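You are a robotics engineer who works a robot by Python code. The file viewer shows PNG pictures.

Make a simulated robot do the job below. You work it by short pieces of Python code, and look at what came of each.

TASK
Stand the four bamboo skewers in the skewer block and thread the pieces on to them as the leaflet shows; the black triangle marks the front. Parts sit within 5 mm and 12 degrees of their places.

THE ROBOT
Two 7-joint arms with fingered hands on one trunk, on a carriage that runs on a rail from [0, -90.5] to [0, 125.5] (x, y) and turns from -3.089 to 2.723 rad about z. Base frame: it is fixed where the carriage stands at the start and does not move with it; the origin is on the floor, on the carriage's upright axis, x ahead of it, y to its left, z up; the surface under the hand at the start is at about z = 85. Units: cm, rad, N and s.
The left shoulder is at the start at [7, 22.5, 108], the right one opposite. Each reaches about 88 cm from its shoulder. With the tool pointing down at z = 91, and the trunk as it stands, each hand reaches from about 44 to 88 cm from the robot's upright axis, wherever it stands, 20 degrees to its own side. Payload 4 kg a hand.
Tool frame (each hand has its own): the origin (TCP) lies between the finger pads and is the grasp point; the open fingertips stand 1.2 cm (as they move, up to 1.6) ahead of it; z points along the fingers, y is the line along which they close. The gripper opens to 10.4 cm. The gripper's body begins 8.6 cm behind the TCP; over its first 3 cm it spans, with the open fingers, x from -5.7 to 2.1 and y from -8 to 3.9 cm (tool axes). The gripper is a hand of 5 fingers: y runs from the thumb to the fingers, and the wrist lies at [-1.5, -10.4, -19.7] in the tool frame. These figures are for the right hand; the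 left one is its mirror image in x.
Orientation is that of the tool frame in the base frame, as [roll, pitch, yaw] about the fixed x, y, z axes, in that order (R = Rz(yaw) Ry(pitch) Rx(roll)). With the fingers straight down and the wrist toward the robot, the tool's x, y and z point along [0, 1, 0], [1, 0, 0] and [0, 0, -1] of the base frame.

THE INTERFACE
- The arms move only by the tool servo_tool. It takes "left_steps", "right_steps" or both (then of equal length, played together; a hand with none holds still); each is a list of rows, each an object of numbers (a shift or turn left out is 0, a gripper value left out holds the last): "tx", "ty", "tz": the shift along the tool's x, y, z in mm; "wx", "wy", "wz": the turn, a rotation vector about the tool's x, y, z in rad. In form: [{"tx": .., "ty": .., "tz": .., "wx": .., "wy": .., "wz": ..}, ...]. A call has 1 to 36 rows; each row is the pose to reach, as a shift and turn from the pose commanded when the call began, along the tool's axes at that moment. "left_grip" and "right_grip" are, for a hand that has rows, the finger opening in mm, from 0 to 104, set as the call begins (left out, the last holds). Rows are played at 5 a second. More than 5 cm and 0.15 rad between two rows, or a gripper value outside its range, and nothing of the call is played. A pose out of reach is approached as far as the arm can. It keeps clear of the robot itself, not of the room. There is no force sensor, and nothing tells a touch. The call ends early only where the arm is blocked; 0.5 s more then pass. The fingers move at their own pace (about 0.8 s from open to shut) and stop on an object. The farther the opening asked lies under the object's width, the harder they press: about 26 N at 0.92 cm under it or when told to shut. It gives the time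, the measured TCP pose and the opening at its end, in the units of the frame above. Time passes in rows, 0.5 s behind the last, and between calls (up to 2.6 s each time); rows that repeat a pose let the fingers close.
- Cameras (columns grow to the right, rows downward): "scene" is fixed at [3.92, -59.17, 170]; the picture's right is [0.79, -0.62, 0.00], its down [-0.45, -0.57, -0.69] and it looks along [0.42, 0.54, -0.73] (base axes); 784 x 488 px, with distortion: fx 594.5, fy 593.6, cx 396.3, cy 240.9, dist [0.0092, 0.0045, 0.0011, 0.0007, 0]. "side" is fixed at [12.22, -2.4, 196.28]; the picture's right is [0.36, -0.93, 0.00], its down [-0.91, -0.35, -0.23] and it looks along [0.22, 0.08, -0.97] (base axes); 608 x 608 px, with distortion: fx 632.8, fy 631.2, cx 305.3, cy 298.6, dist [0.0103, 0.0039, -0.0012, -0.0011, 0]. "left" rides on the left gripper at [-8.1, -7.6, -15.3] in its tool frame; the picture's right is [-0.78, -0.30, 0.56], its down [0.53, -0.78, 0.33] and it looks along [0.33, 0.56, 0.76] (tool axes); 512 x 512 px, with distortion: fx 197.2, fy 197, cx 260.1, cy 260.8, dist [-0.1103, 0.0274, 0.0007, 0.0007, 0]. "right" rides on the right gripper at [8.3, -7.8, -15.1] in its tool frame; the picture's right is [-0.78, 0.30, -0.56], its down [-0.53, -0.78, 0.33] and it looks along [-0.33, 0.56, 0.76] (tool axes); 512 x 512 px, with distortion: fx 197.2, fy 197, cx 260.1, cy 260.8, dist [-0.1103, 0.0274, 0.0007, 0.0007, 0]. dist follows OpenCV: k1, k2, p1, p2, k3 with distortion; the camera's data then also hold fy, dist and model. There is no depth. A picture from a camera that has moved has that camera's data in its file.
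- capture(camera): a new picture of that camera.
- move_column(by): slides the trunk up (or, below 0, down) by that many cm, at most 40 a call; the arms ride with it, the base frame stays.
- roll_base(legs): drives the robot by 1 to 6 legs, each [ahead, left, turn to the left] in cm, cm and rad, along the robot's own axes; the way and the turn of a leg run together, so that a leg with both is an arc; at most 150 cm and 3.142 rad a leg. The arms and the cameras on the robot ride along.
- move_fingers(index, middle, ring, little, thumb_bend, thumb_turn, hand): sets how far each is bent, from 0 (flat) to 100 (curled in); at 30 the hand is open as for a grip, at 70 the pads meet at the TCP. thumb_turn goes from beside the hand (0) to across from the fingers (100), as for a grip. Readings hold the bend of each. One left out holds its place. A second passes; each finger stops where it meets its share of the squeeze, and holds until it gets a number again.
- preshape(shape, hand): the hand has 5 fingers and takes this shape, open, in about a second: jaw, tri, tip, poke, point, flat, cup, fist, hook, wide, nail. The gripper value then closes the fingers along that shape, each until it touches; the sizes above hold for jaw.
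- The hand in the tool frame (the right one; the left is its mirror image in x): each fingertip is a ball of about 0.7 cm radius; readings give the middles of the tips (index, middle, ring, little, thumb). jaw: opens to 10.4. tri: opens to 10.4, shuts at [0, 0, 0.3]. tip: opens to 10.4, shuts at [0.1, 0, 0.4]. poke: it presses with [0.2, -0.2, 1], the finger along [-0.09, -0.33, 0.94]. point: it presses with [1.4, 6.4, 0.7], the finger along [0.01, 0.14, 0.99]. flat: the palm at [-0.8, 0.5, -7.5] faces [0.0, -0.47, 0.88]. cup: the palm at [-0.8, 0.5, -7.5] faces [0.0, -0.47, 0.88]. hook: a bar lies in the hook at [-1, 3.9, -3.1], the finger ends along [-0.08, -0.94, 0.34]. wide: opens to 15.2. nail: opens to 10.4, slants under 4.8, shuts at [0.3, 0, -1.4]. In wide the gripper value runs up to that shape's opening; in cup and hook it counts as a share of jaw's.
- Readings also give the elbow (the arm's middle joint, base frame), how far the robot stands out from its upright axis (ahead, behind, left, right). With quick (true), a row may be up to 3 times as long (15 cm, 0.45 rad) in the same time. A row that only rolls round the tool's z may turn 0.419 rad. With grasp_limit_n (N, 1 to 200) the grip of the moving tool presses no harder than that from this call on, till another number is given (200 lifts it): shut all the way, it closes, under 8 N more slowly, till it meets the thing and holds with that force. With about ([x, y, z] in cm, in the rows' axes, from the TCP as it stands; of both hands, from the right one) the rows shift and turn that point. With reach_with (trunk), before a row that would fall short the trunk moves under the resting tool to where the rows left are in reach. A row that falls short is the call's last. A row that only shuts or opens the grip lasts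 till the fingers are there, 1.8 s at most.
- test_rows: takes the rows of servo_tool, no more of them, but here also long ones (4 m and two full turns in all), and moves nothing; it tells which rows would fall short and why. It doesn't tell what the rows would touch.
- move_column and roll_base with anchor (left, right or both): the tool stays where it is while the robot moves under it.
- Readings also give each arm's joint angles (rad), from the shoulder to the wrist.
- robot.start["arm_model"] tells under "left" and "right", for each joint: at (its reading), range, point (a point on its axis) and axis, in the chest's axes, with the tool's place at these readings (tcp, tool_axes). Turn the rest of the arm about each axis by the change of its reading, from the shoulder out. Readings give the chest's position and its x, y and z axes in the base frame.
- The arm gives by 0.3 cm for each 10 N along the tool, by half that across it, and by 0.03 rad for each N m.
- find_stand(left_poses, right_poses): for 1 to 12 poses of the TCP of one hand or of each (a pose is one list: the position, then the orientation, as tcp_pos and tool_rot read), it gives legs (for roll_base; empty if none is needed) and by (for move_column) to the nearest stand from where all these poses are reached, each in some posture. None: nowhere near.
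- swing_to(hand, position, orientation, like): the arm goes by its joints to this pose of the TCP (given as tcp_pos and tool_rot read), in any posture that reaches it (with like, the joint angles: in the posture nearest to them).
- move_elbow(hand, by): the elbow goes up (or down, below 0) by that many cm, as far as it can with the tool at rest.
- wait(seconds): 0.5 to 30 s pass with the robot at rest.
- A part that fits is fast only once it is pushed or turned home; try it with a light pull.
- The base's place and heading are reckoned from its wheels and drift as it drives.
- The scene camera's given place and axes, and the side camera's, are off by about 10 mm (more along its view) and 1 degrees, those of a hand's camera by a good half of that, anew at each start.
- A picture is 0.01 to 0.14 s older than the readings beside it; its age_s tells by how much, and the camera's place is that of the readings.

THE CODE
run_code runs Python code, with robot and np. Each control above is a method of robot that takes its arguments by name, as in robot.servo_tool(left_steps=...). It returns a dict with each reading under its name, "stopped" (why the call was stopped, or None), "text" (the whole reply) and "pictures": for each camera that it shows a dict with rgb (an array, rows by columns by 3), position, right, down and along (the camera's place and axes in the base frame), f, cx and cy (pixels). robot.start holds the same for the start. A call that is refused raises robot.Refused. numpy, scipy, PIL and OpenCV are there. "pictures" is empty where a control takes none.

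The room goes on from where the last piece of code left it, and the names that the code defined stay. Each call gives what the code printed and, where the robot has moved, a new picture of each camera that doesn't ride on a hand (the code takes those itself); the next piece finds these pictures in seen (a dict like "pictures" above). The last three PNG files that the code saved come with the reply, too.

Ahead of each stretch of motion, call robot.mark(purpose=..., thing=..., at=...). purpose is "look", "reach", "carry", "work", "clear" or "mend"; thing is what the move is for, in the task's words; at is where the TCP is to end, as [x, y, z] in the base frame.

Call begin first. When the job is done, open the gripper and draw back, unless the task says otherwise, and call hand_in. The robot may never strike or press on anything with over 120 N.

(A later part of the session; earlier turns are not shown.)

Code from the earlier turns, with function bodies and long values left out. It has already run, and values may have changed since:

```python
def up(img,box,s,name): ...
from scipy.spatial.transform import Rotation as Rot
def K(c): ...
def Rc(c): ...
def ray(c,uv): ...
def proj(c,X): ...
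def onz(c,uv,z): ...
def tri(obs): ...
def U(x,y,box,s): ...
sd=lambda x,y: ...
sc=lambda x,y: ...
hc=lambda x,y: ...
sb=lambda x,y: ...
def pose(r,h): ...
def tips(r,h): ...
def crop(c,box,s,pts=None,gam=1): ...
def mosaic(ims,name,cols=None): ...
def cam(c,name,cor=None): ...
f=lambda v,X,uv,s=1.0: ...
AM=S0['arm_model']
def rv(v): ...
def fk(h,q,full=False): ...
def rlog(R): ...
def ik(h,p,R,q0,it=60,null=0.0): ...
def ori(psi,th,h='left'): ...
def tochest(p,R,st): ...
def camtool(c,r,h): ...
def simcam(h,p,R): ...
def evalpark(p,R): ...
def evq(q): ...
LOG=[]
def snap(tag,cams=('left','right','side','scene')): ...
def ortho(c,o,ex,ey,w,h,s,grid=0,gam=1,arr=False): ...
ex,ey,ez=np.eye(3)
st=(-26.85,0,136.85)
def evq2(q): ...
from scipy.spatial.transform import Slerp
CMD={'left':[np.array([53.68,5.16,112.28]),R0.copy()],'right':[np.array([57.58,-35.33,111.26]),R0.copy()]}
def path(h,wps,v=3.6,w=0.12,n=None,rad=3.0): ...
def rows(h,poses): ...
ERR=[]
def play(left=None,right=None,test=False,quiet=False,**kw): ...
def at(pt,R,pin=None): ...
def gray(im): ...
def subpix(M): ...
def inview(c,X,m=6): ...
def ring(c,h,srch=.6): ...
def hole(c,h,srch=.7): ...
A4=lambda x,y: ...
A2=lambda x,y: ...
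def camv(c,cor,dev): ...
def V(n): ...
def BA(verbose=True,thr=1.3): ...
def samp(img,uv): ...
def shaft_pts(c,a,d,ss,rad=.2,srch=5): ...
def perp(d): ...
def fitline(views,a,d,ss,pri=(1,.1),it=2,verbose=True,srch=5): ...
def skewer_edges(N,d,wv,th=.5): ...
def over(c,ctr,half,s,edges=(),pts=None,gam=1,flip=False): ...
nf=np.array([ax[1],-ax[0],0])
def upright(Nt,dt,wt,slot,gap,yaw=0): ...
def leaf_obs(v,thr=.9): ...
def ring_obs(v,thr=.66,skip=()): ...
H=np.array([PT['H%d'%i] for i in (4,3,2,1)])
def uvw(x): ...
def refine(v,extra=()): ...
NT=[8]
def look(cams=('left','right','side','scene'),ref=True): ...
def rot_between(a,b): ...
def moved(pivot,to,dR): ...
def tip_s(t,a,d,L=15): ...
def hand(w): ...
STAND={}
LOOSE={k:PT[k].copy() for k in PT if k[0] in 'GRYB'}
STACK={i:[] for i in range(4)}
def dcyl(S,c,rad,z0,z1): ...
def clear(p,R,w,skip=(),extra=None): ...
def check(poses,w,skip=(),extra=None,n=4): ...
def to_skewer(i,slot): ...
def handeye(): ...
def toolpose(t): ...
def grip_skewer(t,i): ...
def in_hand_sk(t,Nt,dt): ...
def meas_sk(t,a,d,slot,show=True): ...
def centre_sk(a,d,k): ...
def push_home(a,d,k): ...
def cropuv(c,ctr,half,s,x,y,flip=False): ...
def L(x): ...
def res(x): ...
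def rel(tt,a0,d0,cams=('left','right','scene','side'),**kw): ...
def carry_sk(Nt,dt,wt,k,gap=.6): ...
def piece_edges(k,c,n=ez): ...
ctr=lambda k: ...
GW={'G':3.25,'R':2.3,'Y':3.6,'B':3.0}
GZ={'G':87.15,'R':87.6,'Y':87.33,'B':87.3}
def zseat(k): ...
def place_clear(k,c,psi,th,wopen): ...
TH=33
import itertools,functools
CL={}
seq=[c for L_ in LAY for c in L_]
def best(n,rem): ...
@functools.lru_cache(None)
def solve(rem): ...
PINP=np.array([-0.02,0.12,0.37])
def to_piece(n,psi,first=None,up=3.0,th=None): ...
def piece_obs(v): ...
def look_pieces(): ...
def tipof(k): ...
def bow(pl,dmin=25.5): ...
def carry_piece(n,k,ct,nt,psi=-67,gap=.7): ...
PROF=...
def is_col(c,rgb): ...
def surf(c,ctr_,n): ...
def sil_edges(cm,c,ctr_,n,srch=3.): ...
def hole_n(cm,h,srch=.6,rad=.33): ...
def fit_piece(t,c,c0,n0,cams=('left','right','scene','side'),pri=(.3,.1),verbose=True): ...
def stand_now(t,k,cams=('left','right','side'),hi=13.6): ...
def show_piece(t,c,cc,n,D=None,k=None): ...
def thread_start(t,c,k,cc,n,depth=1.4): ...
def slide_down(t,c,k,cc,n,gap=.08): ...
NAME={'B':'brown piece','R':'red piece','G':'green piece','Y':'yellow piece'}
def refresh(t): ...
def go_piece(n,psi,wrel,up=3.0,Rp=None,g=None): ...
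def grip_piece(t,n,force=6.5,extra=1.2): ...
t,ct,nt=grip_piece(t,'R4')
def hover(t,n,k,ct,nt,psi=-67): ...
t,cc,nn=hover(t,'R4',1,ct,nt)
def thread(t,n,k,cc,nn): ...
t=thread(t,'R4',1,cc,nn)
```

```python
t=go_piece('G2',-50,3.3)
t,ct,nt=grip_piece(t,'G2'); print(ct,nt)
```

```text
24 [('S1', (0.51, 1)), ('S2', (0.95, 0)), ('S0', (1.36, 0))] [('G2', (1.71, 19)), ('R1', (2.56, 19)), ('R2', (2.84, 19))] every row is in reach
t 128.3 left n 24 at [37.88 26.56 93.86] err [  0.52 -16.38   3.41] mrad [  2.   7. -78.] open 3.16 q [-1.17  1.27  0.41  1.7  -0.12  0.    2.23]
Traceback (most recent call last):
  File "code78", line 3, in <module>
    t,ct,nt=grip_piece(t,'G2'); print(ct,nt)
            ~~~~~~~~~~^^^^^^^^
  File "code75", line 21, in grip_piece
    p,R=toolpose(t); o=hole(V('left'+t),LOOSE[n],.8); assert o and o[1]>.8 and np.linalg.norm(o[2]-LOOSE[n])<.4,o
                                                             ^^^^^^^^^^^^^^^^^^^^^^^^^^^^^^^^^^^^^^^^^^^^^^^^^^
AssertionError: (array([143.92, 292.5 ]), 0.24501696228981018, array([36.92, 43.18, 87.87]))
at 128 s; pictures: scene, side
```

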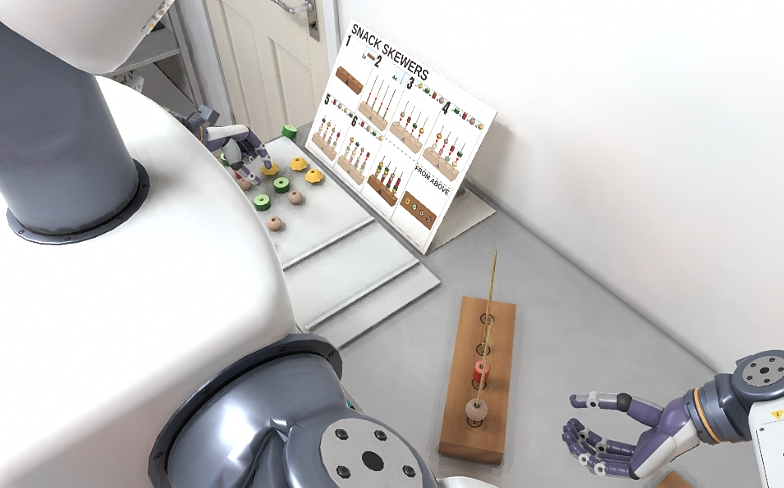

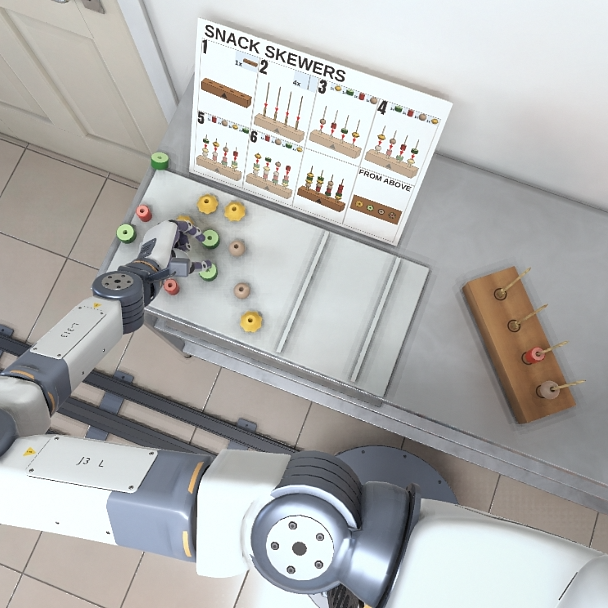

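```python
print(LOG[-1]['text']); print(LOG[-1]['stopped'])
print(robot.test_rows(left_steps=[{'tx':0}])['text'])
```

```text
time_s: 128.3
left_tcp_pos: [37.88, 26.56, 93.86]
left_tool_rot: [-3.137, 0.57, 2.193]
left_opening: 3.16
left_shape: tip
left_bend: [56.0, 93.0, 95.0, 96.0, 58.0, 100.0]
left_fingertips: [[-0.06, 2.37, 0.46], [0.87, -0.44, -4.64], [2.49, -0.71, -5.45], [3.73, -0.78, -6.19], [0.05, -2.44, 0.31]]
left_joint angles: [-1.171, 1.272, 0.414, 1.698, -0.119, 0.0, 2.234]
left_elbow: [-0.85, 28.6, 131.82]
left hand out of reach, approached as far as the arm can: row 18 (row 18: joint 1 at its end (1 is at the shoulder); short by 1.7 cm and 0.0 rad)
right_tcp_pos: [42.52, -46.55, 100.47]
right_tool_rot: [-1.844, 0.516, 0.248]
right_opening: 1.98
right_shape: jaw
right_bend: [63.0, 62.0, 62.0, 62.0, 63.0, 100.0]
right_fingertips: [[0.62, 1.67, 0.37], [-1.14, 1.7, 0.33], [-2.64, 1.85, -0.1], [-4.25, 1.96, -1.31], [-0.06, -1.68, 0.3]]
right_joint angles: [0.944, 0.906, -1.307, 1.454, -1.154, 1.571, -1.211]
right_elbow: [25.42, -75.0, 124.04]
left joints allow a turn about the tool's z of: [5.585, -2.094]
trunk travel left (down, up): [-86.5, 7.5]
robot x, y, heading: [0.14, -26.87, 0.002]
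stands out: [58.4, 22.8, 174.3, 85.7]
chest position: [-0.05, -26.81, 136.94]
chest axes: [[1.0, 0.0002, 0.0001], [-0.0002, 1.0, -0.0002], [-0.0001, 0.0002, 1.0]]
None
every row is in reach
left fingertips at the last pose, as now bent (base frame): [[39.9, 27.7, 93.7], [35.6, 29.0, 97.5], [34.3, 30.2, 97.3], [33.5, 31.3, 97.2], [35.9, 24.9, 93.8]]
at 128 s; pictures: scene, side
```

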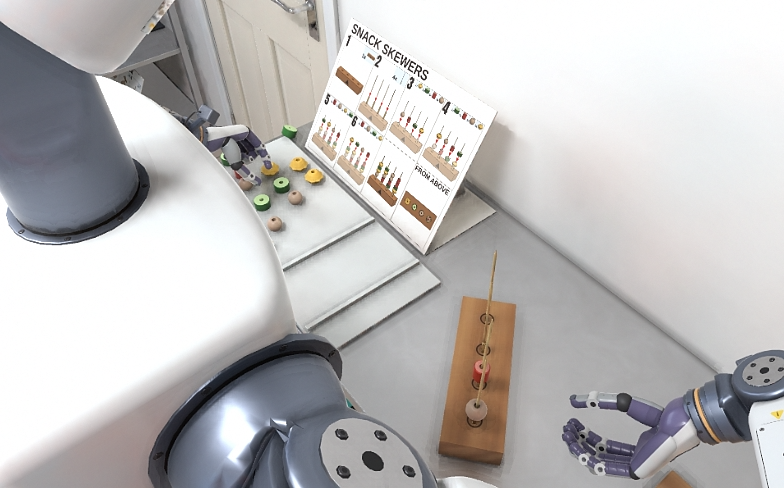

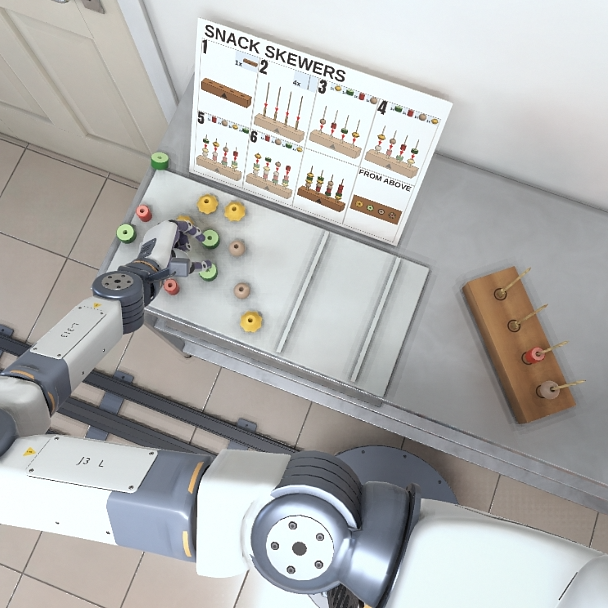

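```python
rgL=np.array(AM['left']['range']); OFF=np.array([0,st[0],st[2]])
def resync():
    p,R=toolpose(str(NT[0])); p2,R2=pose(LOG[-1],'left'); CMD['left']=[(p+p2)/2-[0,0,.05],R2]
resync()
_play=play; HIST=[]
def play(left=None,right=None,test=False,**kw):
    q0=np.array(LOG[-1]['left_joint angles']); c0=[x.copy() for x in CMD['left']]
    r=_play(left,right,test,**kw)
    if test: return r
    HIST.append((q0,c0,left,np.array(r['left_joint angles'])))
    if 'out of reach' in r['text'] or r['stopped'] or np.linalg.norm(ERR[-1][1])>.8:
        CMD['left']=list(pose(r,'left')); raise RuntimeError('fell short: '+' '.join(l for l in r['text'].split('\n') if 'reach' in l or 'block' in l))
    return r
def simarm(q,c0,pl,k=0.,pw=3,W=np.ones(7),sub=4):
    q=np.array(q,float); mid=rgL.mean(1); w=(rgL[:,1]-rgL[:,0])/2; prev=c0; out=[]
    for p,R in pl:
        for f_ in np.arange(1,sub+1)/sub:
            pp=prev[0]+(p-prev[0])*f_-OFF; RR=rv(rlog(R@prev[1].T)*f_)@prev[1]
            for it in range(2):
                t_,Rt,pts,axs=fk('left',q,True); e=np.concatenate([(pp-t_)/30,rlog(RR@Rt.T)]); J=np.vstack([np.cross(axs,t_-pts).T/30,axs.T])
                Ji=(W[:,None]*J.T)@np.linalg.inv(J@(W[:,None]*J.T)+1e-5*np.eye(6)); dq=Ji@e
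                if it==0 and k: dq+=(np.eye(7)-Ji@J)@(-k/sub*((q-mid)/w)**pw/w)
                q=np.clip(q+dq,rgL[:,0],rgL[:,1])
        prev=(p,R); out.append(q.copy())
    return np.array(out)
def mkpath(c0,c1,w1):
    keep=CMD['left']; CMD['left']=c0; p,R=c0; u=R[:,2]*[1,1,0]; u/=np.linalg.norm(u)
    pl=bow(path('left',[(p-u*4.4+ez*w1,R,2.),(c1[0]+ez*3.2,c1[1]),(c1[0],c1[1],1.9)],v=4.2,w=.13)); CMD['left']=keep; return pl
trips=[]
for tt in(94.8,112.2,128.3):
    i=[j for j,x in enumerate(LOG) if x['time_s']==tt][0]; c0=list(pose(LOG[i-1],'left')); c1=list(pose(LOG[i],'left'))
    pl=mkpath(c0,c1,1.5) if tt<128 else mkpath(c0,(at([37.59,42.85,90.15],ori(-50,TH),PINP),ori(-50,TH)),1.2)[:17]
    trips.append((np.array(LOG[i-1]['left_joint angles']),c0,pl,np.array(LOG[i]['left_joint angles'])))
for q0,c0,pl,q1 in trips:
    print('real',q1)
    for k,pw in[(0,1),(.3,1),(1,1),(.5,3),(2,3),(2,7)]: print('   ',k,pw,simarm(q0,c0,pl,k,pw)[-1])
```

```text
real [-0.73  0.74  0.67  1.33  1.82 -0.65 -0.29]
    0 1 [-1.12  1.82 -0.47  1.35 -1.58 -0.82  3.  ]
    0.3 1 [-1.1   1.81 -0.48  1.35 -1.6  -0.81  3.  ]
    1 1 [-1.09  1.12  0.38  1.34 -0.11  0.34  2.13]
    0.5 3 [-1.09  1.8  -0.48  1.35 -1.6  -0.8   3.  ]
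    2 3 [-1.05  1.08  0.41  1.34 -0.3   0.35  2.27]
    2 7 [-1.02  1.77 -0.5   1.35 -1.65 -0.77  3.  ]
real [-1.09  0.75  0.41  1.95  0.19 -0.27  1.61]
    0 1 [ 0.33  1.64 -1.69  1.95 -0.94 -0.78  3.  ]
    0.3 1 [-1.11  0.79  0.4   1.96  0.05 -0.26  1.79]
    1 1 [-1.04  0.67  0.45  1.96  0.43 -0.29  1.31]
    0.5 3 [-1.12  0.79  0.4   1.96  0.05 -0.26  1.79]
    2 3 [-1.02  0.63  0.47  1.96  0.54 -0.32  1.17]
    2 7 [-1.08  0.73  0.42  1.96  0.24 -0.27  1.55]
real [-1.17  1.27  0.41  1.7  -0.12  0.    2.23]
    0 1 [-1.15  1.28  0.44  1.64 -0.14  0.05  2.28]
    0.3 1 [-1.15  1.29  0.46  1.64  0.26  0.05  1.89]
    1 1 [-1.15  1.32  0.52  1.66  0.81  0.07  1.37]
    0.5 3 [-1.15  1.29  0.46  1.64  0.2   0.05  1.95]
    2 3 [-1.15  1.32  0.52  1.65  0.78  0.06  1.4 ]
    2 7 [-1.15  1.29  0.46  1.64  0.28  0.05  1.87]
at 128 s; pictures: none, as the robot has not moved
```

```python
def qual(Q):
    m=np.minimum(Q-rgL[:,0],rgL[:,1]-Q); m[:,3]+=.3; m[:,1]+=.1
    return m.min(),np.abs(np.diff(Q,axis=0)).max()
qn=np.array(LOG[-1]['left_joint angles']); c0=[x.copy() for x in CMD['left']]
for psi in(-60,-50,-30,-10):
    Rp=ori(psi,TH); hp=at([*LOOSE['G2'][:2],90.15],Rp,PINP); pl=path('left',[(hp+[0,-1.5,3],Rp),(hp,Rp,1.9)],v=3)
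    Q=simarm(qn,c0,pl,.3,1); print('from here',psi,Q[-1],np.round(qual(Q[1:]),2),play(pl,test=True).split('\n')[0][:150])
qs=np.array([0.06,0.22,-0.96,1.99,-0.38,-1.26,1.63]); Rs=ori(-67,TH); cs0=[at([*H[1][:2],93.4],Rs),Rs]
def outpath(c0,hp,Rp,dpsi=0,dth=0,dx=0):
    keep=CMD['left']; CMD['left']=c0; p,R=c0; u=R[:,2]*[1,1,0]; u/=np.linalg.norm(u)
    w1=p-u*4.6+ez*1.2; w2=hp+ez*3.2; dirn=(w1-w2)*[1,1,0]; w2=w2+dirn/np.linalg.norm(dirn)*1.5; sl=Slerp([0,1],Rot.from_matrix([R,Rp]))
    Rm=sl(.55).as_matrix(); Rm=rv([0,0,np.radians(dpsi)])@Rm@rv([0,-np.radians(dth),0]); pm=w1+(w2-w1)*.55+ex*dx
    pl=[(p,R)]+bow(path('left',[(w1,R,2.),(pm,Rm),(w2,sl(.95).as_matrix()),(hp,Rp,1.9)],v=4.2,w=.13)); CMD['left']=keep; return pl
for n in['Y4','Y1','B4','R3','G4','G1','Y2','B2','R2','Y3','G3','B3','R1']:
    out=[]
    for psi in(-90,-70,-50,-30,-10,20):
        Rp=ori(psi,TH); hp=at([*LOOSE[n][:2],90.3],Rp,PINP); Q=simarm(qs,cs0,outpath(cs0,hp,Rp),.3,1,sub=2); m,s_=qual(Q); out.append('%d: m%.2f s%.1f q1 %.1f'%(psi,m,s_,Q[-1,0]))
    print(n,' | '.join(out))
```

```text
from here -60 [-0.19  1.25 -0.41  0.77 -0.2   0.72  2.19] [0.   0.25] every row is in reach
from here -50 [-0.43  1.3  -0.28  0.97  0.01  0.47  2.17] [0.   0.21] every row is in reach
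from here -30 [-0.75  1.25  0.07  1.26  0.32  0.01  2.03] [0.   0.12] every row is in reach
from here -10 [-0.65  0.97  0.31  1.44  0.31 -0.47  1.88] [0.   0.09] every row is in reach
Y4 -90: m0.00 s0.3 q1 -1.1 | -70: m0.00 s0.3 q1 -1.2 | -50: m0.00 s0.2 q1 -1.1 | -30: m0.08 s0.2 q1 -1.0 | -10: m0.27 s0.1 q1 -0.9 | 20: m0.45 s0.1 q1 -0.6
Y1 -90: m0.09 s1.2 q1 1.0 | -70: m0.60 s0.7 q1 0.7 | -50: m0.59 s0.3 q1 0.2 | -30: m0.59 s0.1 q1 -0.3 | -10: m0.59 s0.1 q1 -0.2 | 20: m0.60 s0.1 q1 -0.0
B4 -90: m0.00 s0.3 q1 -0.8 | -70: m0.00 s0.2 q1 -1.0 | -50: m0.05 s0.2 q1 -1.0 | -30: m0.20 s0.1 q1 -0.9 | -10: m0.40 s0.1 q1 -0.7 | 20: m0.48 s0.1 q1 -0.4
R3 -90: m0.00 s0.3 q1 -0.7 | -70: m0.00 s0.2 q1 -1.0 | -50: m0.00 s0.2 q1 -1.2 | -30: m0.00 s0.2 q1 -1.1 | -10: m0.11 s0.1 q1 -0.9 | 20: m0.42 s0.1 q1 -0.6
G4 -90: m0.00 s0.4 q1 -0.4 | -70: m0.00 s0.2 q1 -0.9 | -50: m0.00 s0.2 q1 -1.0 | -30: m0.16 s0.1 q1 -0.9 | -10: m0.35 s0.1 q1 -0.7 | 20: m0.52 s0.1 q1 -0.4
G1 -90: m0.00 s6.0 q1 1.3 | -70: m0.00 s4.0 q1 -1.2 | -50: m0.31 s0.9 q1 0.8 | -30: m0.61 s0.4 q1 0.3 | -10: m0.60 s0.1 q1 0.1 | 20: m0.61 s0.2 q1 0.3
Y2 -90: m0.00 s1.2 q1 1.2 | -70: m0.61 s0.9 q1 0.9 | -50: m0.60 s0.1 q1 -0.1 | -30: m0.60 s0.1 q1 -0.3 | -10: m0.60 s0.1 q1 -0.2 | 20: m0.55 s0.1 q1 -0.0
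B2 -90: m0.00 s0.4 q1 -0.2 | -70: m0.00 s0.2 q1 -0.7 | -50: m0.00 s0.2 q1 -1.0 | -30: m0.10 s0.2 q1 -0.9 | -10: m0.29 s0.1 q1 -0.7 | 20: m0.52 s0.1 q1 -0.4
R2 -90: m0.00 s0.4 q1 0.2 | -70: m0.00 s0.3 q1 -0.3 | -50: m0.00 s0.2 q1 -0.8 | -30: m0.11 s0.1 q1 -0.9 | -10: m0.29 s0.1 q1 -0.7 | 20: m0.52 s0.1 q1 -0.4
Y3 -90: m0.59 s0.2 q1 0.4 | -70: m0.33 s0.2 q1 -0.1 | -50: m0.24 s0.2 q1 -0.4 | -30: m0.37 s0.1 q1 -0.6 | -10: m0.53 s0.1 q1 -0.5 | 20: m0.56 s0.1 q1 -0.2
G3 -90: m0.59 s0.3 q1 0.3 | -70: m0.31 s0.3 q1 -0.3 | -50: m0.25 s0.1 q1 -0.7 | -30: m0.39 s0.1 q1 -0.6 | -10: m0.55 s0.1 q1 -0.5 | 20: m0.56 s0.1 q1 -0.2
B3 -90: m0.59 s0.6 q1 0.5 | -70: m0.39 s0.2 q1 -0.4 | -50: m0.34 s0.1 q1 -0.7 | -30: m0.46 s0.1 q1 -0.6 | -10: m0.56 s0.1 q1 -0.5 | 20: m0.51 s0.1 q1 -0.2
R1 -90: m0.00 s3.1 q1 -1.2 | -70: m0.22 s0.3 q1 0.3 | -50: m0.18 s0.4 q1 -0.1 | -30: m0.29 s0.2 q1 -0.5 | -10: m0.45 s0.1 q1 -0.4 | 20: m0.55 s0.1 q1 -0.2
at 128 s; pictures: scene, side
```

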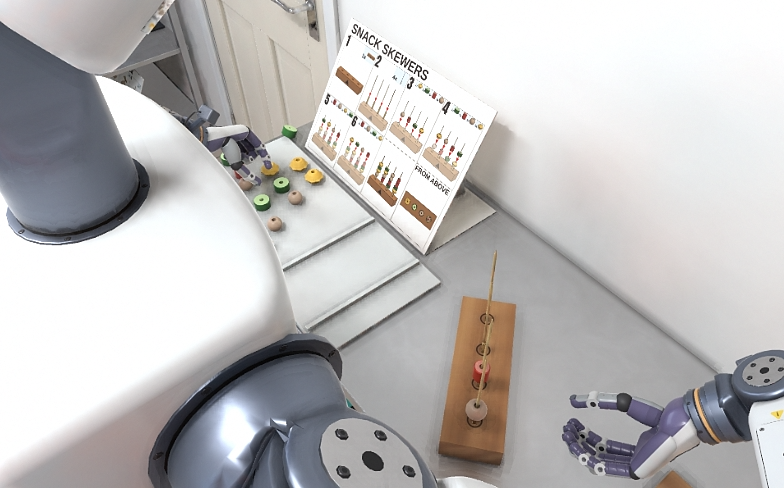

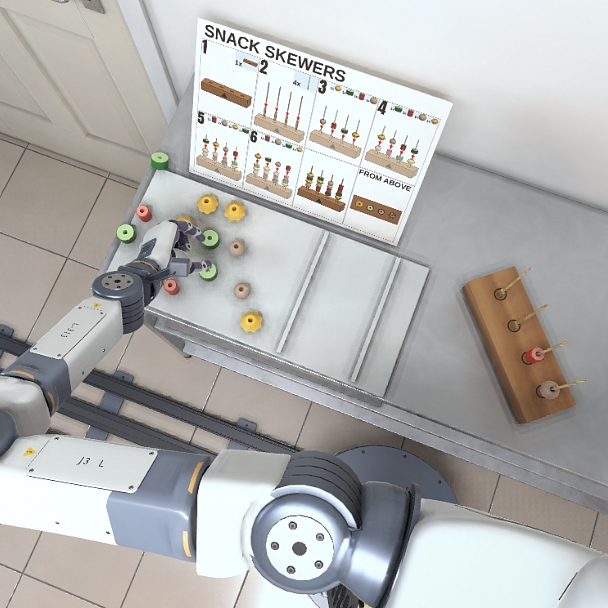

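```python
names=sorted(LOOSE); PS=list(range(-80,51,10)); MARG={}
for n in names:
    for psi in PS:
        Rp=ori(psi,TH); hp=at([*LOOSE[n][:2],90.3],Rp,PINP); Q=simarm(qs,cs0,outpath(cs0,hp,Rp),.3,1,sub=2); MARG[n,psi]=qual(Q)
def best(n,rem):
    out=(-9,None,None)
    for psi in PS:
        mg,s_=MARG[n,psi]
        if mg<.15 or s_>.55: continue
        m=min(v for kk,v in CL[n,psi].items() if kk in rem or kk=='leaflet'); sc_=min(m,1.2)-.003*abs(psi+20)-max(0,.35-mg)
        if sc_>out[0]: out=(sc_,psi,m)
    return out
@functools.lru_cache(None)
def solve(rem):
    i=16-len(rem)
    if i==16: return 0,()
    b=(1e9,None)
    for n in rem:
        if n[0]!=seq[i] or (n=='G1' and i<7): continue
        r2=tuple(x for x in rem if x!=n); o=best(n,set(r2)); c,rest=solve(r2); c+=(1.4-o[0])**2
        if c<b[0]: b=(c,((n,)+tuple(o[1:]),)+rest)
    return b
for first in('G2','G4'):
    rem=tuple(x for x in names if x!=first); c,PL=solve(rem); print(first,best(first,set(rem)),c,[(x[0],x[1],float(round(x[2],1))) for x in PL])
print([(p,float(round(min(v for kk,v in CL['G4',p].items() if kk in names),1))) for p in PS])
```

```text
G2 (np.float64(0.9176532978849565), -20, np.float64(1.0795994566327434)) 2.1382589658182227 [('Y4', 0, 2.4), ('Y1', -60, 0.6), ('B4', -10, 1.3), ('R3', 20, 2.5), ('G4', 20, 1.6), ('G1', -20, 2.2), ('Y2', -60, 0.9), ('B2', 40, 1.6), ('R2', 0, 2.7), ('Y3', 50, 1.2), ('G3', -40, 1.3), ('B3', -20, 9.0), ('R1', -20, 9.0)]
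G4 (1.05, 30, np.float64(1.278377924655455)) 2.2685173068594815 [('Y1', -60, 0.6), ('Y4', 0, 2.4), ('B4', -10, 4.4), ('R3', 20, 3.9), ('G2', -20, 1.1), ('G1', -20, 2.2), ('Y2', -60, 0.9), ('B2', 40, 1.6), ('R2', 0, 2.7), ('Y3', 50, 1.2), ('G3', -40, 1.3), ('B3', -20, 9.0), ('R1', -20, 9.0)]
[(-80, -1.1), (-70, -1.1), (-60, -0.7), (-50, -0.7), (-40, -1.0), (-30, -1.2), (-20, -1.1), (-10, -0.3), (0, 0.2), (10, 0.6), (20, 0.8), (30, 1.3), (40, 1.3), (50, 1.0)]
at 128 s; pictures: none, as the robot has not moved
```

```python
Rp=ori(-20,TH); g=np.array([*LOOSE['G2'][:2],GZ['G']]); hp=at(g+ez*3,Rp,PINP)
pl=path('left',[(hp+[0,-3,3],Rp),(hp,Rp,1.9)],v=2.6,w=.1)
Q=simarm(qn,CMD['left'],pl,.3,1); print(Q[:,[0,5]].T,check(pl,3.3),play(pl,test=True).split('\n')[0][:150])
robot.mark(purpose='reach',thing='green piece',at=list(at(g,Rp,PINP).round(1)))
r=play(pl); t=look_pieces()
t,ct,nt=grip_piece(t,'G2'); print(ct,nt)
```

```text
[[-1.15 -1.15 -1.13 -1.1  -1.05 -0.99 -0.92 -0.84 -0.77 -0.74]
 [-0.02 -0.06 -0.11 -0.16 -0.22 -0.28 -0.32 -0.29 -0.25 -0.23]] [('G2', (1.71, 9)), ('R2', (1.82, 8)), ('table', (3.4, 9)), ('R1', (3.53, 8))] every row is in reach
t 130.6 left n 10 at [37.3  42.69 90.78] err [-0.05 -0.13  0.33] mrad [-4. -2. -0.] open 3.16 q [-0.75  1.1   0.25  1.37  0.46 -0.24  1.81]
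delta [-0.08  0.19 -3.29]
[('table', (0.11, 2)), ('R2', (1.19, 1)), ('R1', (3.88, 1))]
t 131.6 left n 3 at [37.03 43.03 87.41] err [-0.24  0.02  0.25] mrad [-3. -1. -1.] open 4.05 q [-0.6   1.06  0.12  1.26  0.44 -0.19  1.77]
t 133.0 left n 1 at [37.04 43.01 87.45] err [-0.23  0.    0.29] mrad [-3. -1. -1.] open 2.76 q [-0.6   1.06  0.12  1.26  0.44 -0.19  1.77]
[[0.01, 2.06, 0.49], [-0.04, -2.09, 0.31]] dist 4.15
fit [('left', 61, [0.1, 0.0]), ('side', 0, None), ('scene', 13, [0.1, 0.1])] shift [ 0.01  0.09 -0.03]
on mat: moved [ 0.04  0.17 -0.03] tilt [-1.94  2.21]
[0.09 0.21 0.64] [-0.51  0.02 -0.86]
at 133 s; pictures: scene, side, b.png
```

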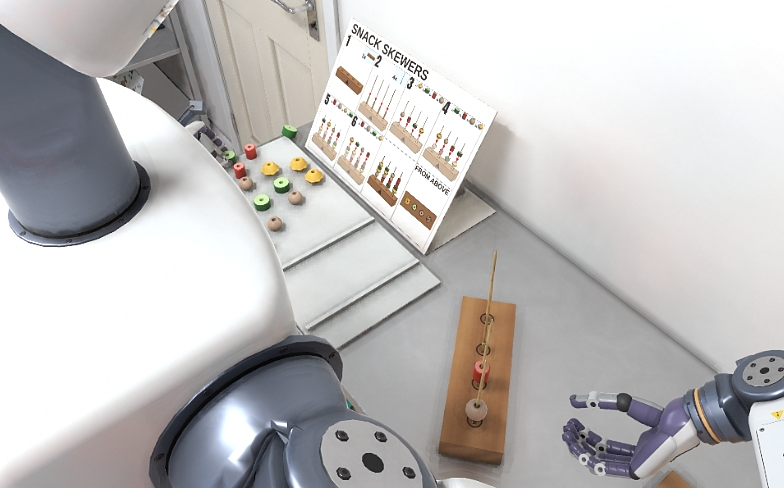

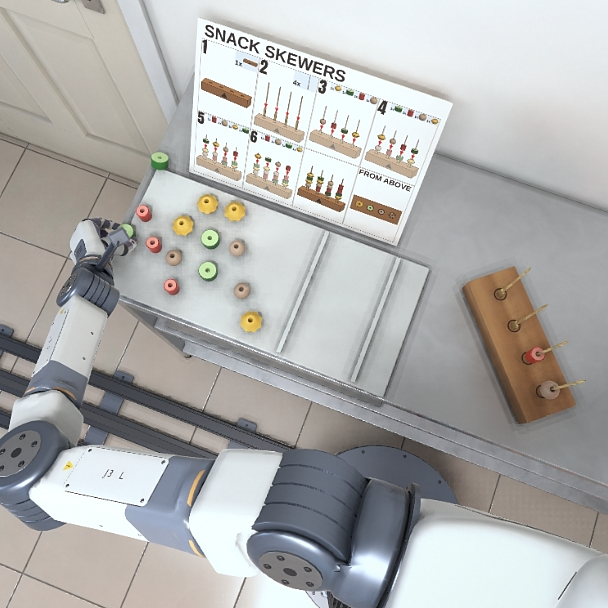

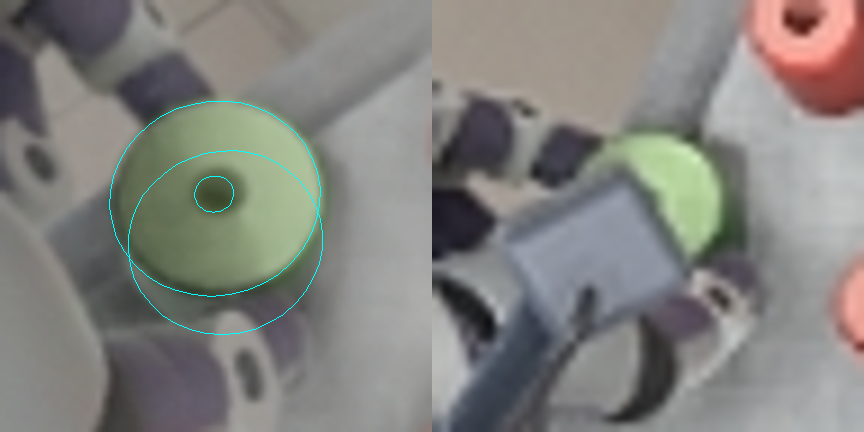

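```python
CMD['left'][0]=CMD['left'][0]+[-.15,-.04,.2]
_carry=carry_piece
def carry_piece(*a,**k):
    pl=_carry(*a,**k); Q=simarm(LOG[-1]['left_joint angles'],CMD['left'],pl,.3,1,sub=2); m,s_=qual(Q[2:]); print('model: margin %.2f step %.2f'%(m,s_),Q[-1]); assert m>.03 and s_<.6; return pl
t,cc,nn=hover(t,'G2',2,ct,nt)
```

```text
skewer lean [-1.51  0.06] foot [-0.05 -0.01  2.  ]
24 step 3.9 [('S2', (-0.08, 23)), ('table', (-0.07, 0)), ('R2', (1.71, 0))] [('S2', (1.55, 19)), ('R2', (2.11, 1))] every row is in reach
model: margin 0.30 step 0.13 [ 0.34  0.22 -0.85  2.27 -0.14 -1.69  1.45]
t 138.2 left n 24 at [ 45.07 -27.56 109.06] err [0.11 0.09 0.12] mrad [ 5.  1. -1.] open 2.71 q [ 0.39  0.26 -0.89  2.27 -0.1  -1.7   1.51]
[[0.01, 2.06, 0.49], [-0.04, -2.09, 0.31]]
fit [('left', 56, [0.2, -0.3]), ('right', 56, None), ('scene', 29, [0.7, -0.1]), ('side', 0, None)] shift [ 0.02 -0.01  0.11]
in hand [0.02 0.23 0.55] [-0.55 -0.02 -0.84] tip changed [-1.84  0.55] bore mouth - tip [ 1.83 -0.56  0.84] tilt [ 2.   -3.06]
at 138 s; pictures: scene, side, a.png
```

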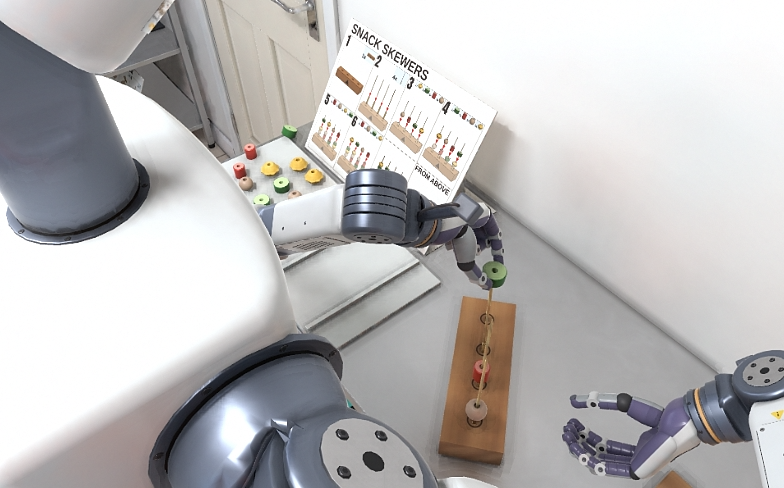

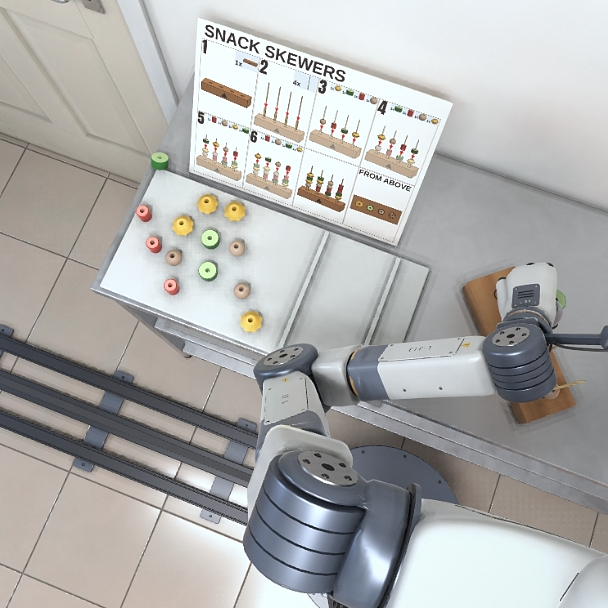

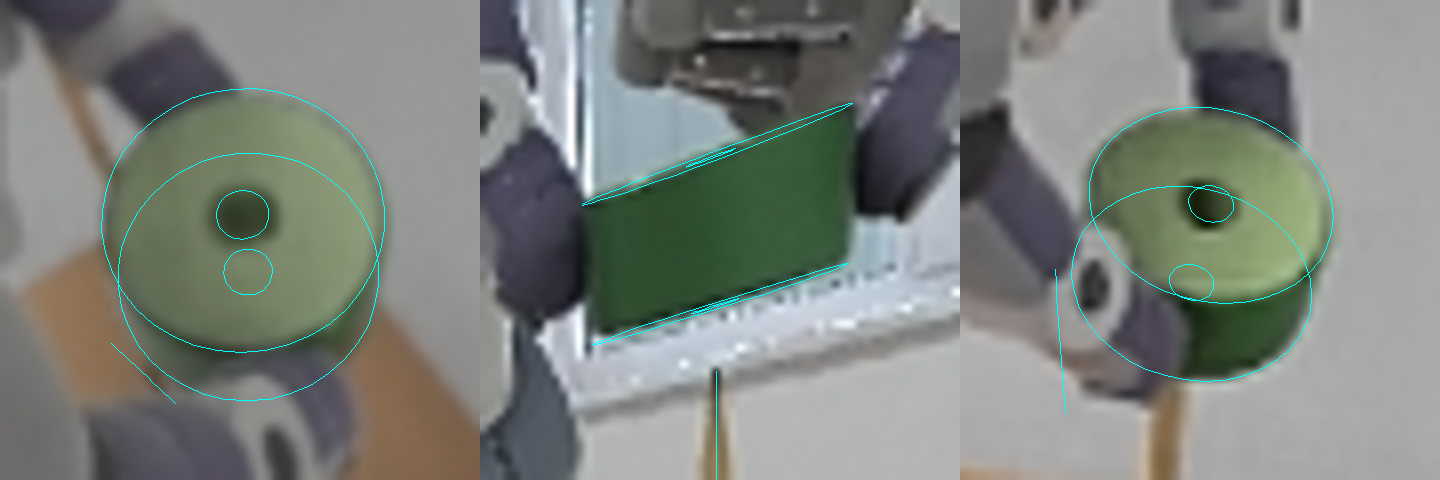

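```python
tprev=str(int(t)-1); STAND[2]=(H[2]+ez*2,ez-nf*.026); STAND[2]=stand_now(tprev,2,('right','side'))
def verify_tip(t,k):
    a,d=STAND[k]; out={}
    for v,ss in(('right',np.arange(10.5,13.6,.3)),('scene',np.arange(9,12.5,.3))):
        c=V(v+t); pp=shaft_pts(c,a,d,ss,srch=3); out[v]=np.median([(q[0]-proj(c,a+d*q[1])[0])[0] for q in pp]).round(2) if len(pp)>2 else None
    return out
def hover(t,n,k,ct,nt,psi=-67):
    c=n[0]; STAND[k]=stand_now(t,k,('right','side')); ln=np.degrees(uvw(STAND[k][1])[:2]); print('skewer lean',ln,'foot',uvw(STAND[k][0]-H[k])); assert abs(ln).max()<3
    pl=carry_piece(n,k,ct,nt,psi)
    robot.mark(purpose='carry',thing='%s to skewer %d'%(NAME[c],k+1),at=list(pl[-1][0].round(1)))
    r=play(pl); print(r['left_fingertips'][0::4])
    t=look(); p,R=toolpose(t); cc,nn,D=fit_piece(t,c,p+R@ct,R@nt)
    print('in hand',R.T@(cc-p),R.T@nn,'shaft px',verify_tip(t,k),'bore mouth - tip',uvw(cc-nn*PROF[c][-1][0]-tipof(k)),'tilt',np.degrees(uvw(nn)[:2]))
    show_piece(t,c,cc,nn,D,k); return t,cc,nn
def thread_start(t,c,k,cc,n,depth=1.4):
    hh=PROF[c][-1][0]; tp=tipof(k); d=STAND[k][1]; dR=rot_between(n,d); mouth=cc-n*hh
    robot.mark(purpose='work',thing='thread the %s on to skewer %d'%(NAME[c],k+1),at=list((np.array([*H[k][:2],zseat(k)+hh])+CMD['left'][0]-cc).round(1)))
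    zs=[.45,.25,-.1,-.5,-.95,-depth]; p,R=toolpose(t); ct,nt=R.T@(cc-p),R.T@n
    r=play([moved(mouth,tp+d*z,dR) for z in zs]); print(r['left_fingertips'][0::4])
    t=look(); p,R=toolpose(t); cc,n,D=fit_piece(t,c,p+R@ct,R@nt); a,d=STAND[k]
    print('moved in hand',R.T@(cc-p)-ct,'turned %.1f'%np.degrees(np.arccos(np.clip((R.T@n)@nt,-1,1))),'mouth under tip %.2f'%(tp[2]-(cc-n*hh)[2]),'centre off shaft',uvw(cc-(a+d*(cc[2]-a[2])/d[2]))[:2],'shaft px',verify_tip(t,k),'tilt',np.degrees(uvw(n)[:2]))
    show_piece(t,c,cc,n,D,k); return t,cc,n
print(verify_tip(t,2),'bore mouth - tip',uvw(cc-nn*.9-tipof(2))); show_piece(t,'G',cc,nn,None,2)
```

```text
{'right': np.float64(-0.02), 'scene': np.float64(-0.41)} bore mouth - tip [-0.   -0.02  0.84]
at 138 s; pictures: a.png
```

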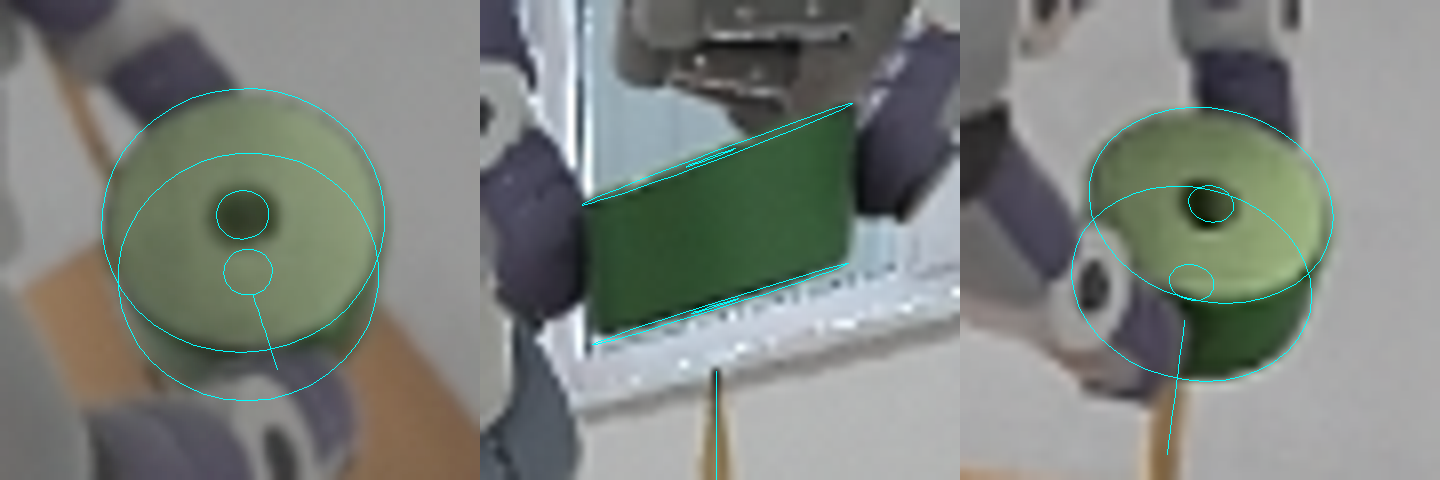

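```python
t=thread(t,'G2',2,cc,nn); print('not found in side view',refresh(t))
def scallop(v,n):
    c=V(v); ct_=LOOSE[n]-ez*1.3; an=np.radians(np.arange(0,360,3)); rr=np.arange(1.3,2.5,.02); Rr=[]
    for a_ in an:
        pr=samp(c['rgb'],proj(c,ct_+rr[:,None]*[np.cos(a_),np.sin(a_),0])); y=(pr[:,0]-pr[:,2])/(pr[:,0]+pr[:,2]+20); Rr.append(rr[0]+.02*np.clip(y/y[:8].mean(),0,1).sum())
    Rr=np.array(Rr); F=np.fft.rfft(Rr)/len(Rr)*2; m=6+np.abs(F[6:13]).argmax(); ph=(-np.degrees(np.angle(F[m]))/m)%(360/m)
    return int(m),round(Rr.mean(),2),round(abs(F[m]),2),'points at %.0f'%ph
for n in['Y4','Y1','Y2','Y3']: print(n,scallop('side'+t,n),scallop('left0',n) if n!='Y4' else '')
mosaic([ortho(V('side'+t),LOOSE[n]-ez*1.3,ex,ey,5,5,60,1) for n in['Y4','Y1','Y2','Y3']],'b.png')
```

```text
t 139.8 left n 6 at [ 45.08 -27.46 106.89] err [0.08 0.1  0.21] mrad [ 2. -2. -2.] open 2.71 q [ 0.3   0.31 -0.86  2.26 -0.09 -1.53  1.56]
[[0.01, 2.06, 0.49], [-0.04, -2.09, 0.31]]
fit [('left', 61, [0.6, -0.0]), ('right', 49, None), ('scene', 29, [0.5, -0.1]), ('side', 0, [0.1, 0.1])] shift [-0.02 -0.03 -0.01]
moved in hand [-0.01 -0.03  0.02] turned 0.1 mouth under tip 1.29 centre off shaft [0.07 0.03] shaft px {'right': np.float64(-0.0), 'scene': np.float64(-0.15)} tilt [-2.01 -0.  ]
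[('S3', (1.3, 10)), ('S1', (1.77, 10))] every row is in reach
t 142.3 left n 11 at [ 45.14 -27.78  93.34] err [-0.04  0.07  0.25] mrad [ 3. -2. -2.] open 2.71 q [ 0.16  0.36 -0.94  1.96 -0.25 -1.13  1.7 ]
[[0.04, 1.95, 0.37], [-0.04, -2.09, 0.31]]
fit [('left', 41, None), ('right', 35, None), ('scene', 22, None), ('side', 0, None)] shift [-0.03  0.03 -0.08]
moved in hand [ 0.07 -0.01  0.04] bottom over seat 0.03 centre off shaft [-0.08  0.  ] tilt [-3.04 -2.68]
not found in side view []
Y4 (8, np.float64(1.87), np.float64(0.05), 'points at 39') 
Y1 (8, np.float64(1.9), np.float64(0.05), 'points at 23') (8, np.float64(1.89), np.float64(0.05), 'points at 23')
Y2 (8, np.float64(1.91), np.float64(0.05), 'points at 45') (8, np.float64(1.9), np.float64(0.05), 'points at 44')
Y3 (8, np.float64(1.92), np.float64(0.05), 'points at 37') (8, np.float64(1.92), np.float64(0.06), 'points at 37')
at 142 s; pictures: scene, side, a.png, b.png
```

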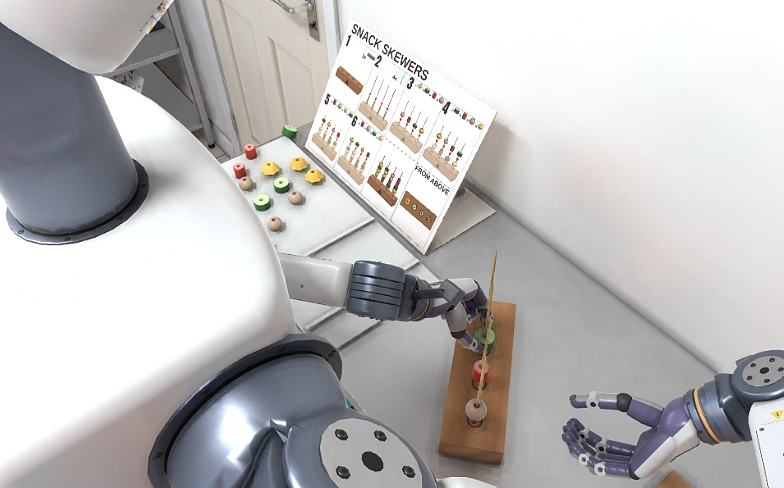

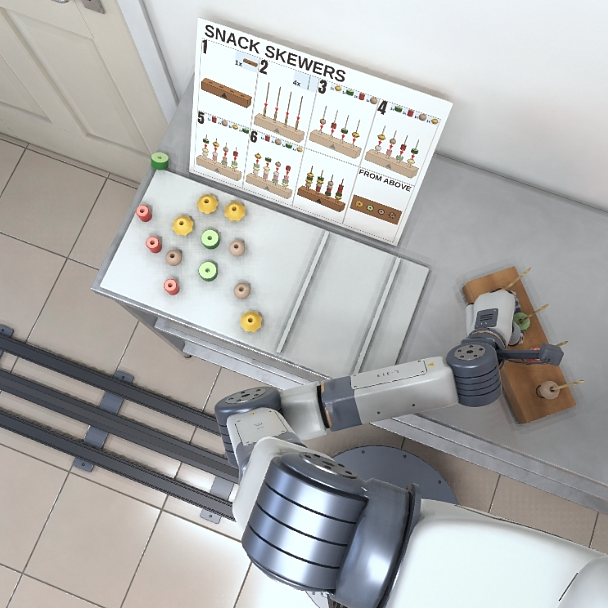

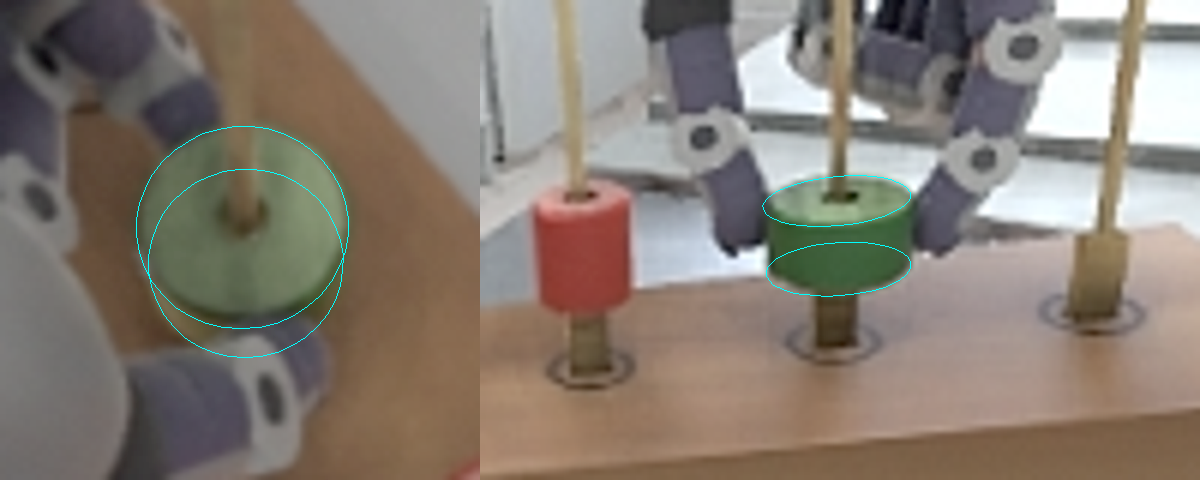

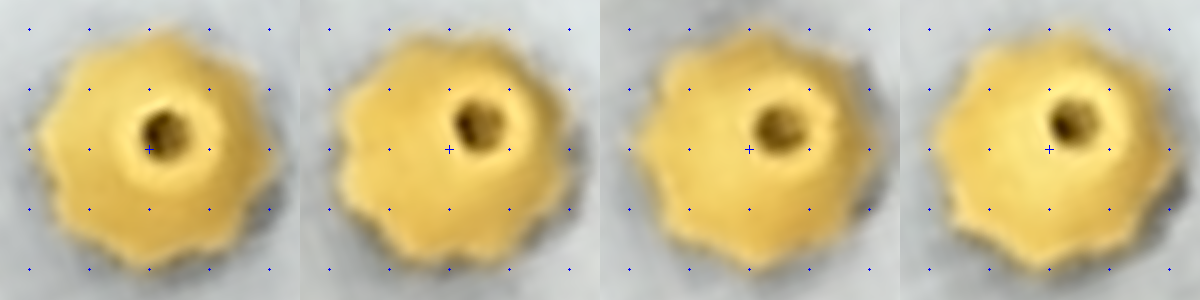

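```python
CMD['left'][0]=CMD['left'][0]+[0,.05,.08]
def go_piece(n,psi,wrel,up=3.0,Rp=None,g=None,dx=0):
    p,R=CMD['left']; Rp=ori(psi,TH) if Rp is None else Rp; g=np.array([*LOOSE[n][:2],GZ[n[0]]]) if g is None else g
    u=R[:,2]*[1,1,0]; u/=np.linalg.norm(u); sl=Slerp([0,1],Rot.from_matrix([R,Rp])); mid=sl(.93).as_matrix()
    w1=p-u*4.6+ez*1.2; w2=at(g+ez*(up+3.2),mid,PINP); dirn=(w1-w2)*[1,1,0]; w2=w2+dirn/np.linalg.norm(dirn)*1.5
    pm=w1+(w2-w1)*.2; pm[0]=w1[0]+(pm[0]-w1[0])*.5
    pl=[(p,R)]+bow(path('left',[(w1,R,2.),(pm,sl(.1).as_matrix()),(w2,mid),(at(g+ez*up,Rp,PINP),Rp,1.9)],v=4.1,w=.125))
    c0_,c1=check(pl[:4],wrel,n=3),check(pl[4:],wrel,n=3); tx=play(pl,test=True); Q=simarm(LOG[-1]['left_joint angles'],CMD['left'],pl,.3,1,sub=2); m,s_=qual(Q)
    print(len(pl),c0_,c1,tx.split('\n')[0][:300],'model margin %.2f step %.2f'%(m,s_),Q[-1])
    assert c0_[0][1][0]>-.05 and c1[0][1][0]>.35 and tx.startswith('every') and m>.1 and s_<.6
    robot.mark(purpose='reach',thing=NAME[n[0]],at=list(at(g,Rp,PINP).round(1)))
    r=play(pl,left_grip=round(wrel*10)); return look_pieces()
GW['Y']=3.7; GZ['Y']=87.3
t=go_piece('Y4',16,4.0)
t,ct,nt=grip_piece(t,'Y4'); print(ct,nt)
mosaic([over(V('right'+t),np.array([30.3,15.2,87.3]),(25,18),12,flip=True)],'a.png')
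```

```text
19 [('S2', (0.24, 0)), ('S3', (1.1, 0)), ('S1', (1.51, 0))] [('Y4', (1.09, 14)), ('table', (3.55, 14)), ('B4', (3.62, 14))] every row is in reach model margin 0.50 step 0.09 [-0.62  0.42 -0.04  2.17 -0.52 -1.47  2.39]
t 147.3 left n 19 at [30.1  14.87 90.56] err [-0.07 -0.15 -0.04] mrad [-2.  5. -1.] open 4.13 q [-0.58  0.64 -0.2   2.17 -0.42 -1.58  2.6 ]
delta [-0.2   0.13 -2.94]
[('table', (0.61, 2)), ('B4', (3.49, 1)), ('G4', (7.97, 2))]
t 148.3 left n 3 at [29.9  15.11 87.67] err [-0.08 -0.04  0.01] mrad [-2.  5. -3.] open 4.89 q [-0.57  0.62 -0.23  2.08 -0.45 -1.51  2.64]
t 150.1 left n 1 at [29.9  15.09 87.69] err [-0.08 -0.06  0.03] mrad [-2.  5. -3.] open 2.32 q [-0.57  0.62 -0.23  2.08 -0.45 -1.51  2.64]
[[0.03, 1.77, 0.39], [-0.09, -2.17, 0.21]] dist 3.95
fit [('left', 51, [-0.0, 0.0]), ('side', 0, [-0.1, -0.2]), ('scene', 0, None)] shift [ 0.05  0.17 -0.15]
on mat: moved [ 0.08  0.08 -0.15] tilt [-3.2   0.78]
[0.04 0.13 0.58] [-0.5   0.03 -0.87]
at 150 s; pictures: scene, side, b.png, a.png
```

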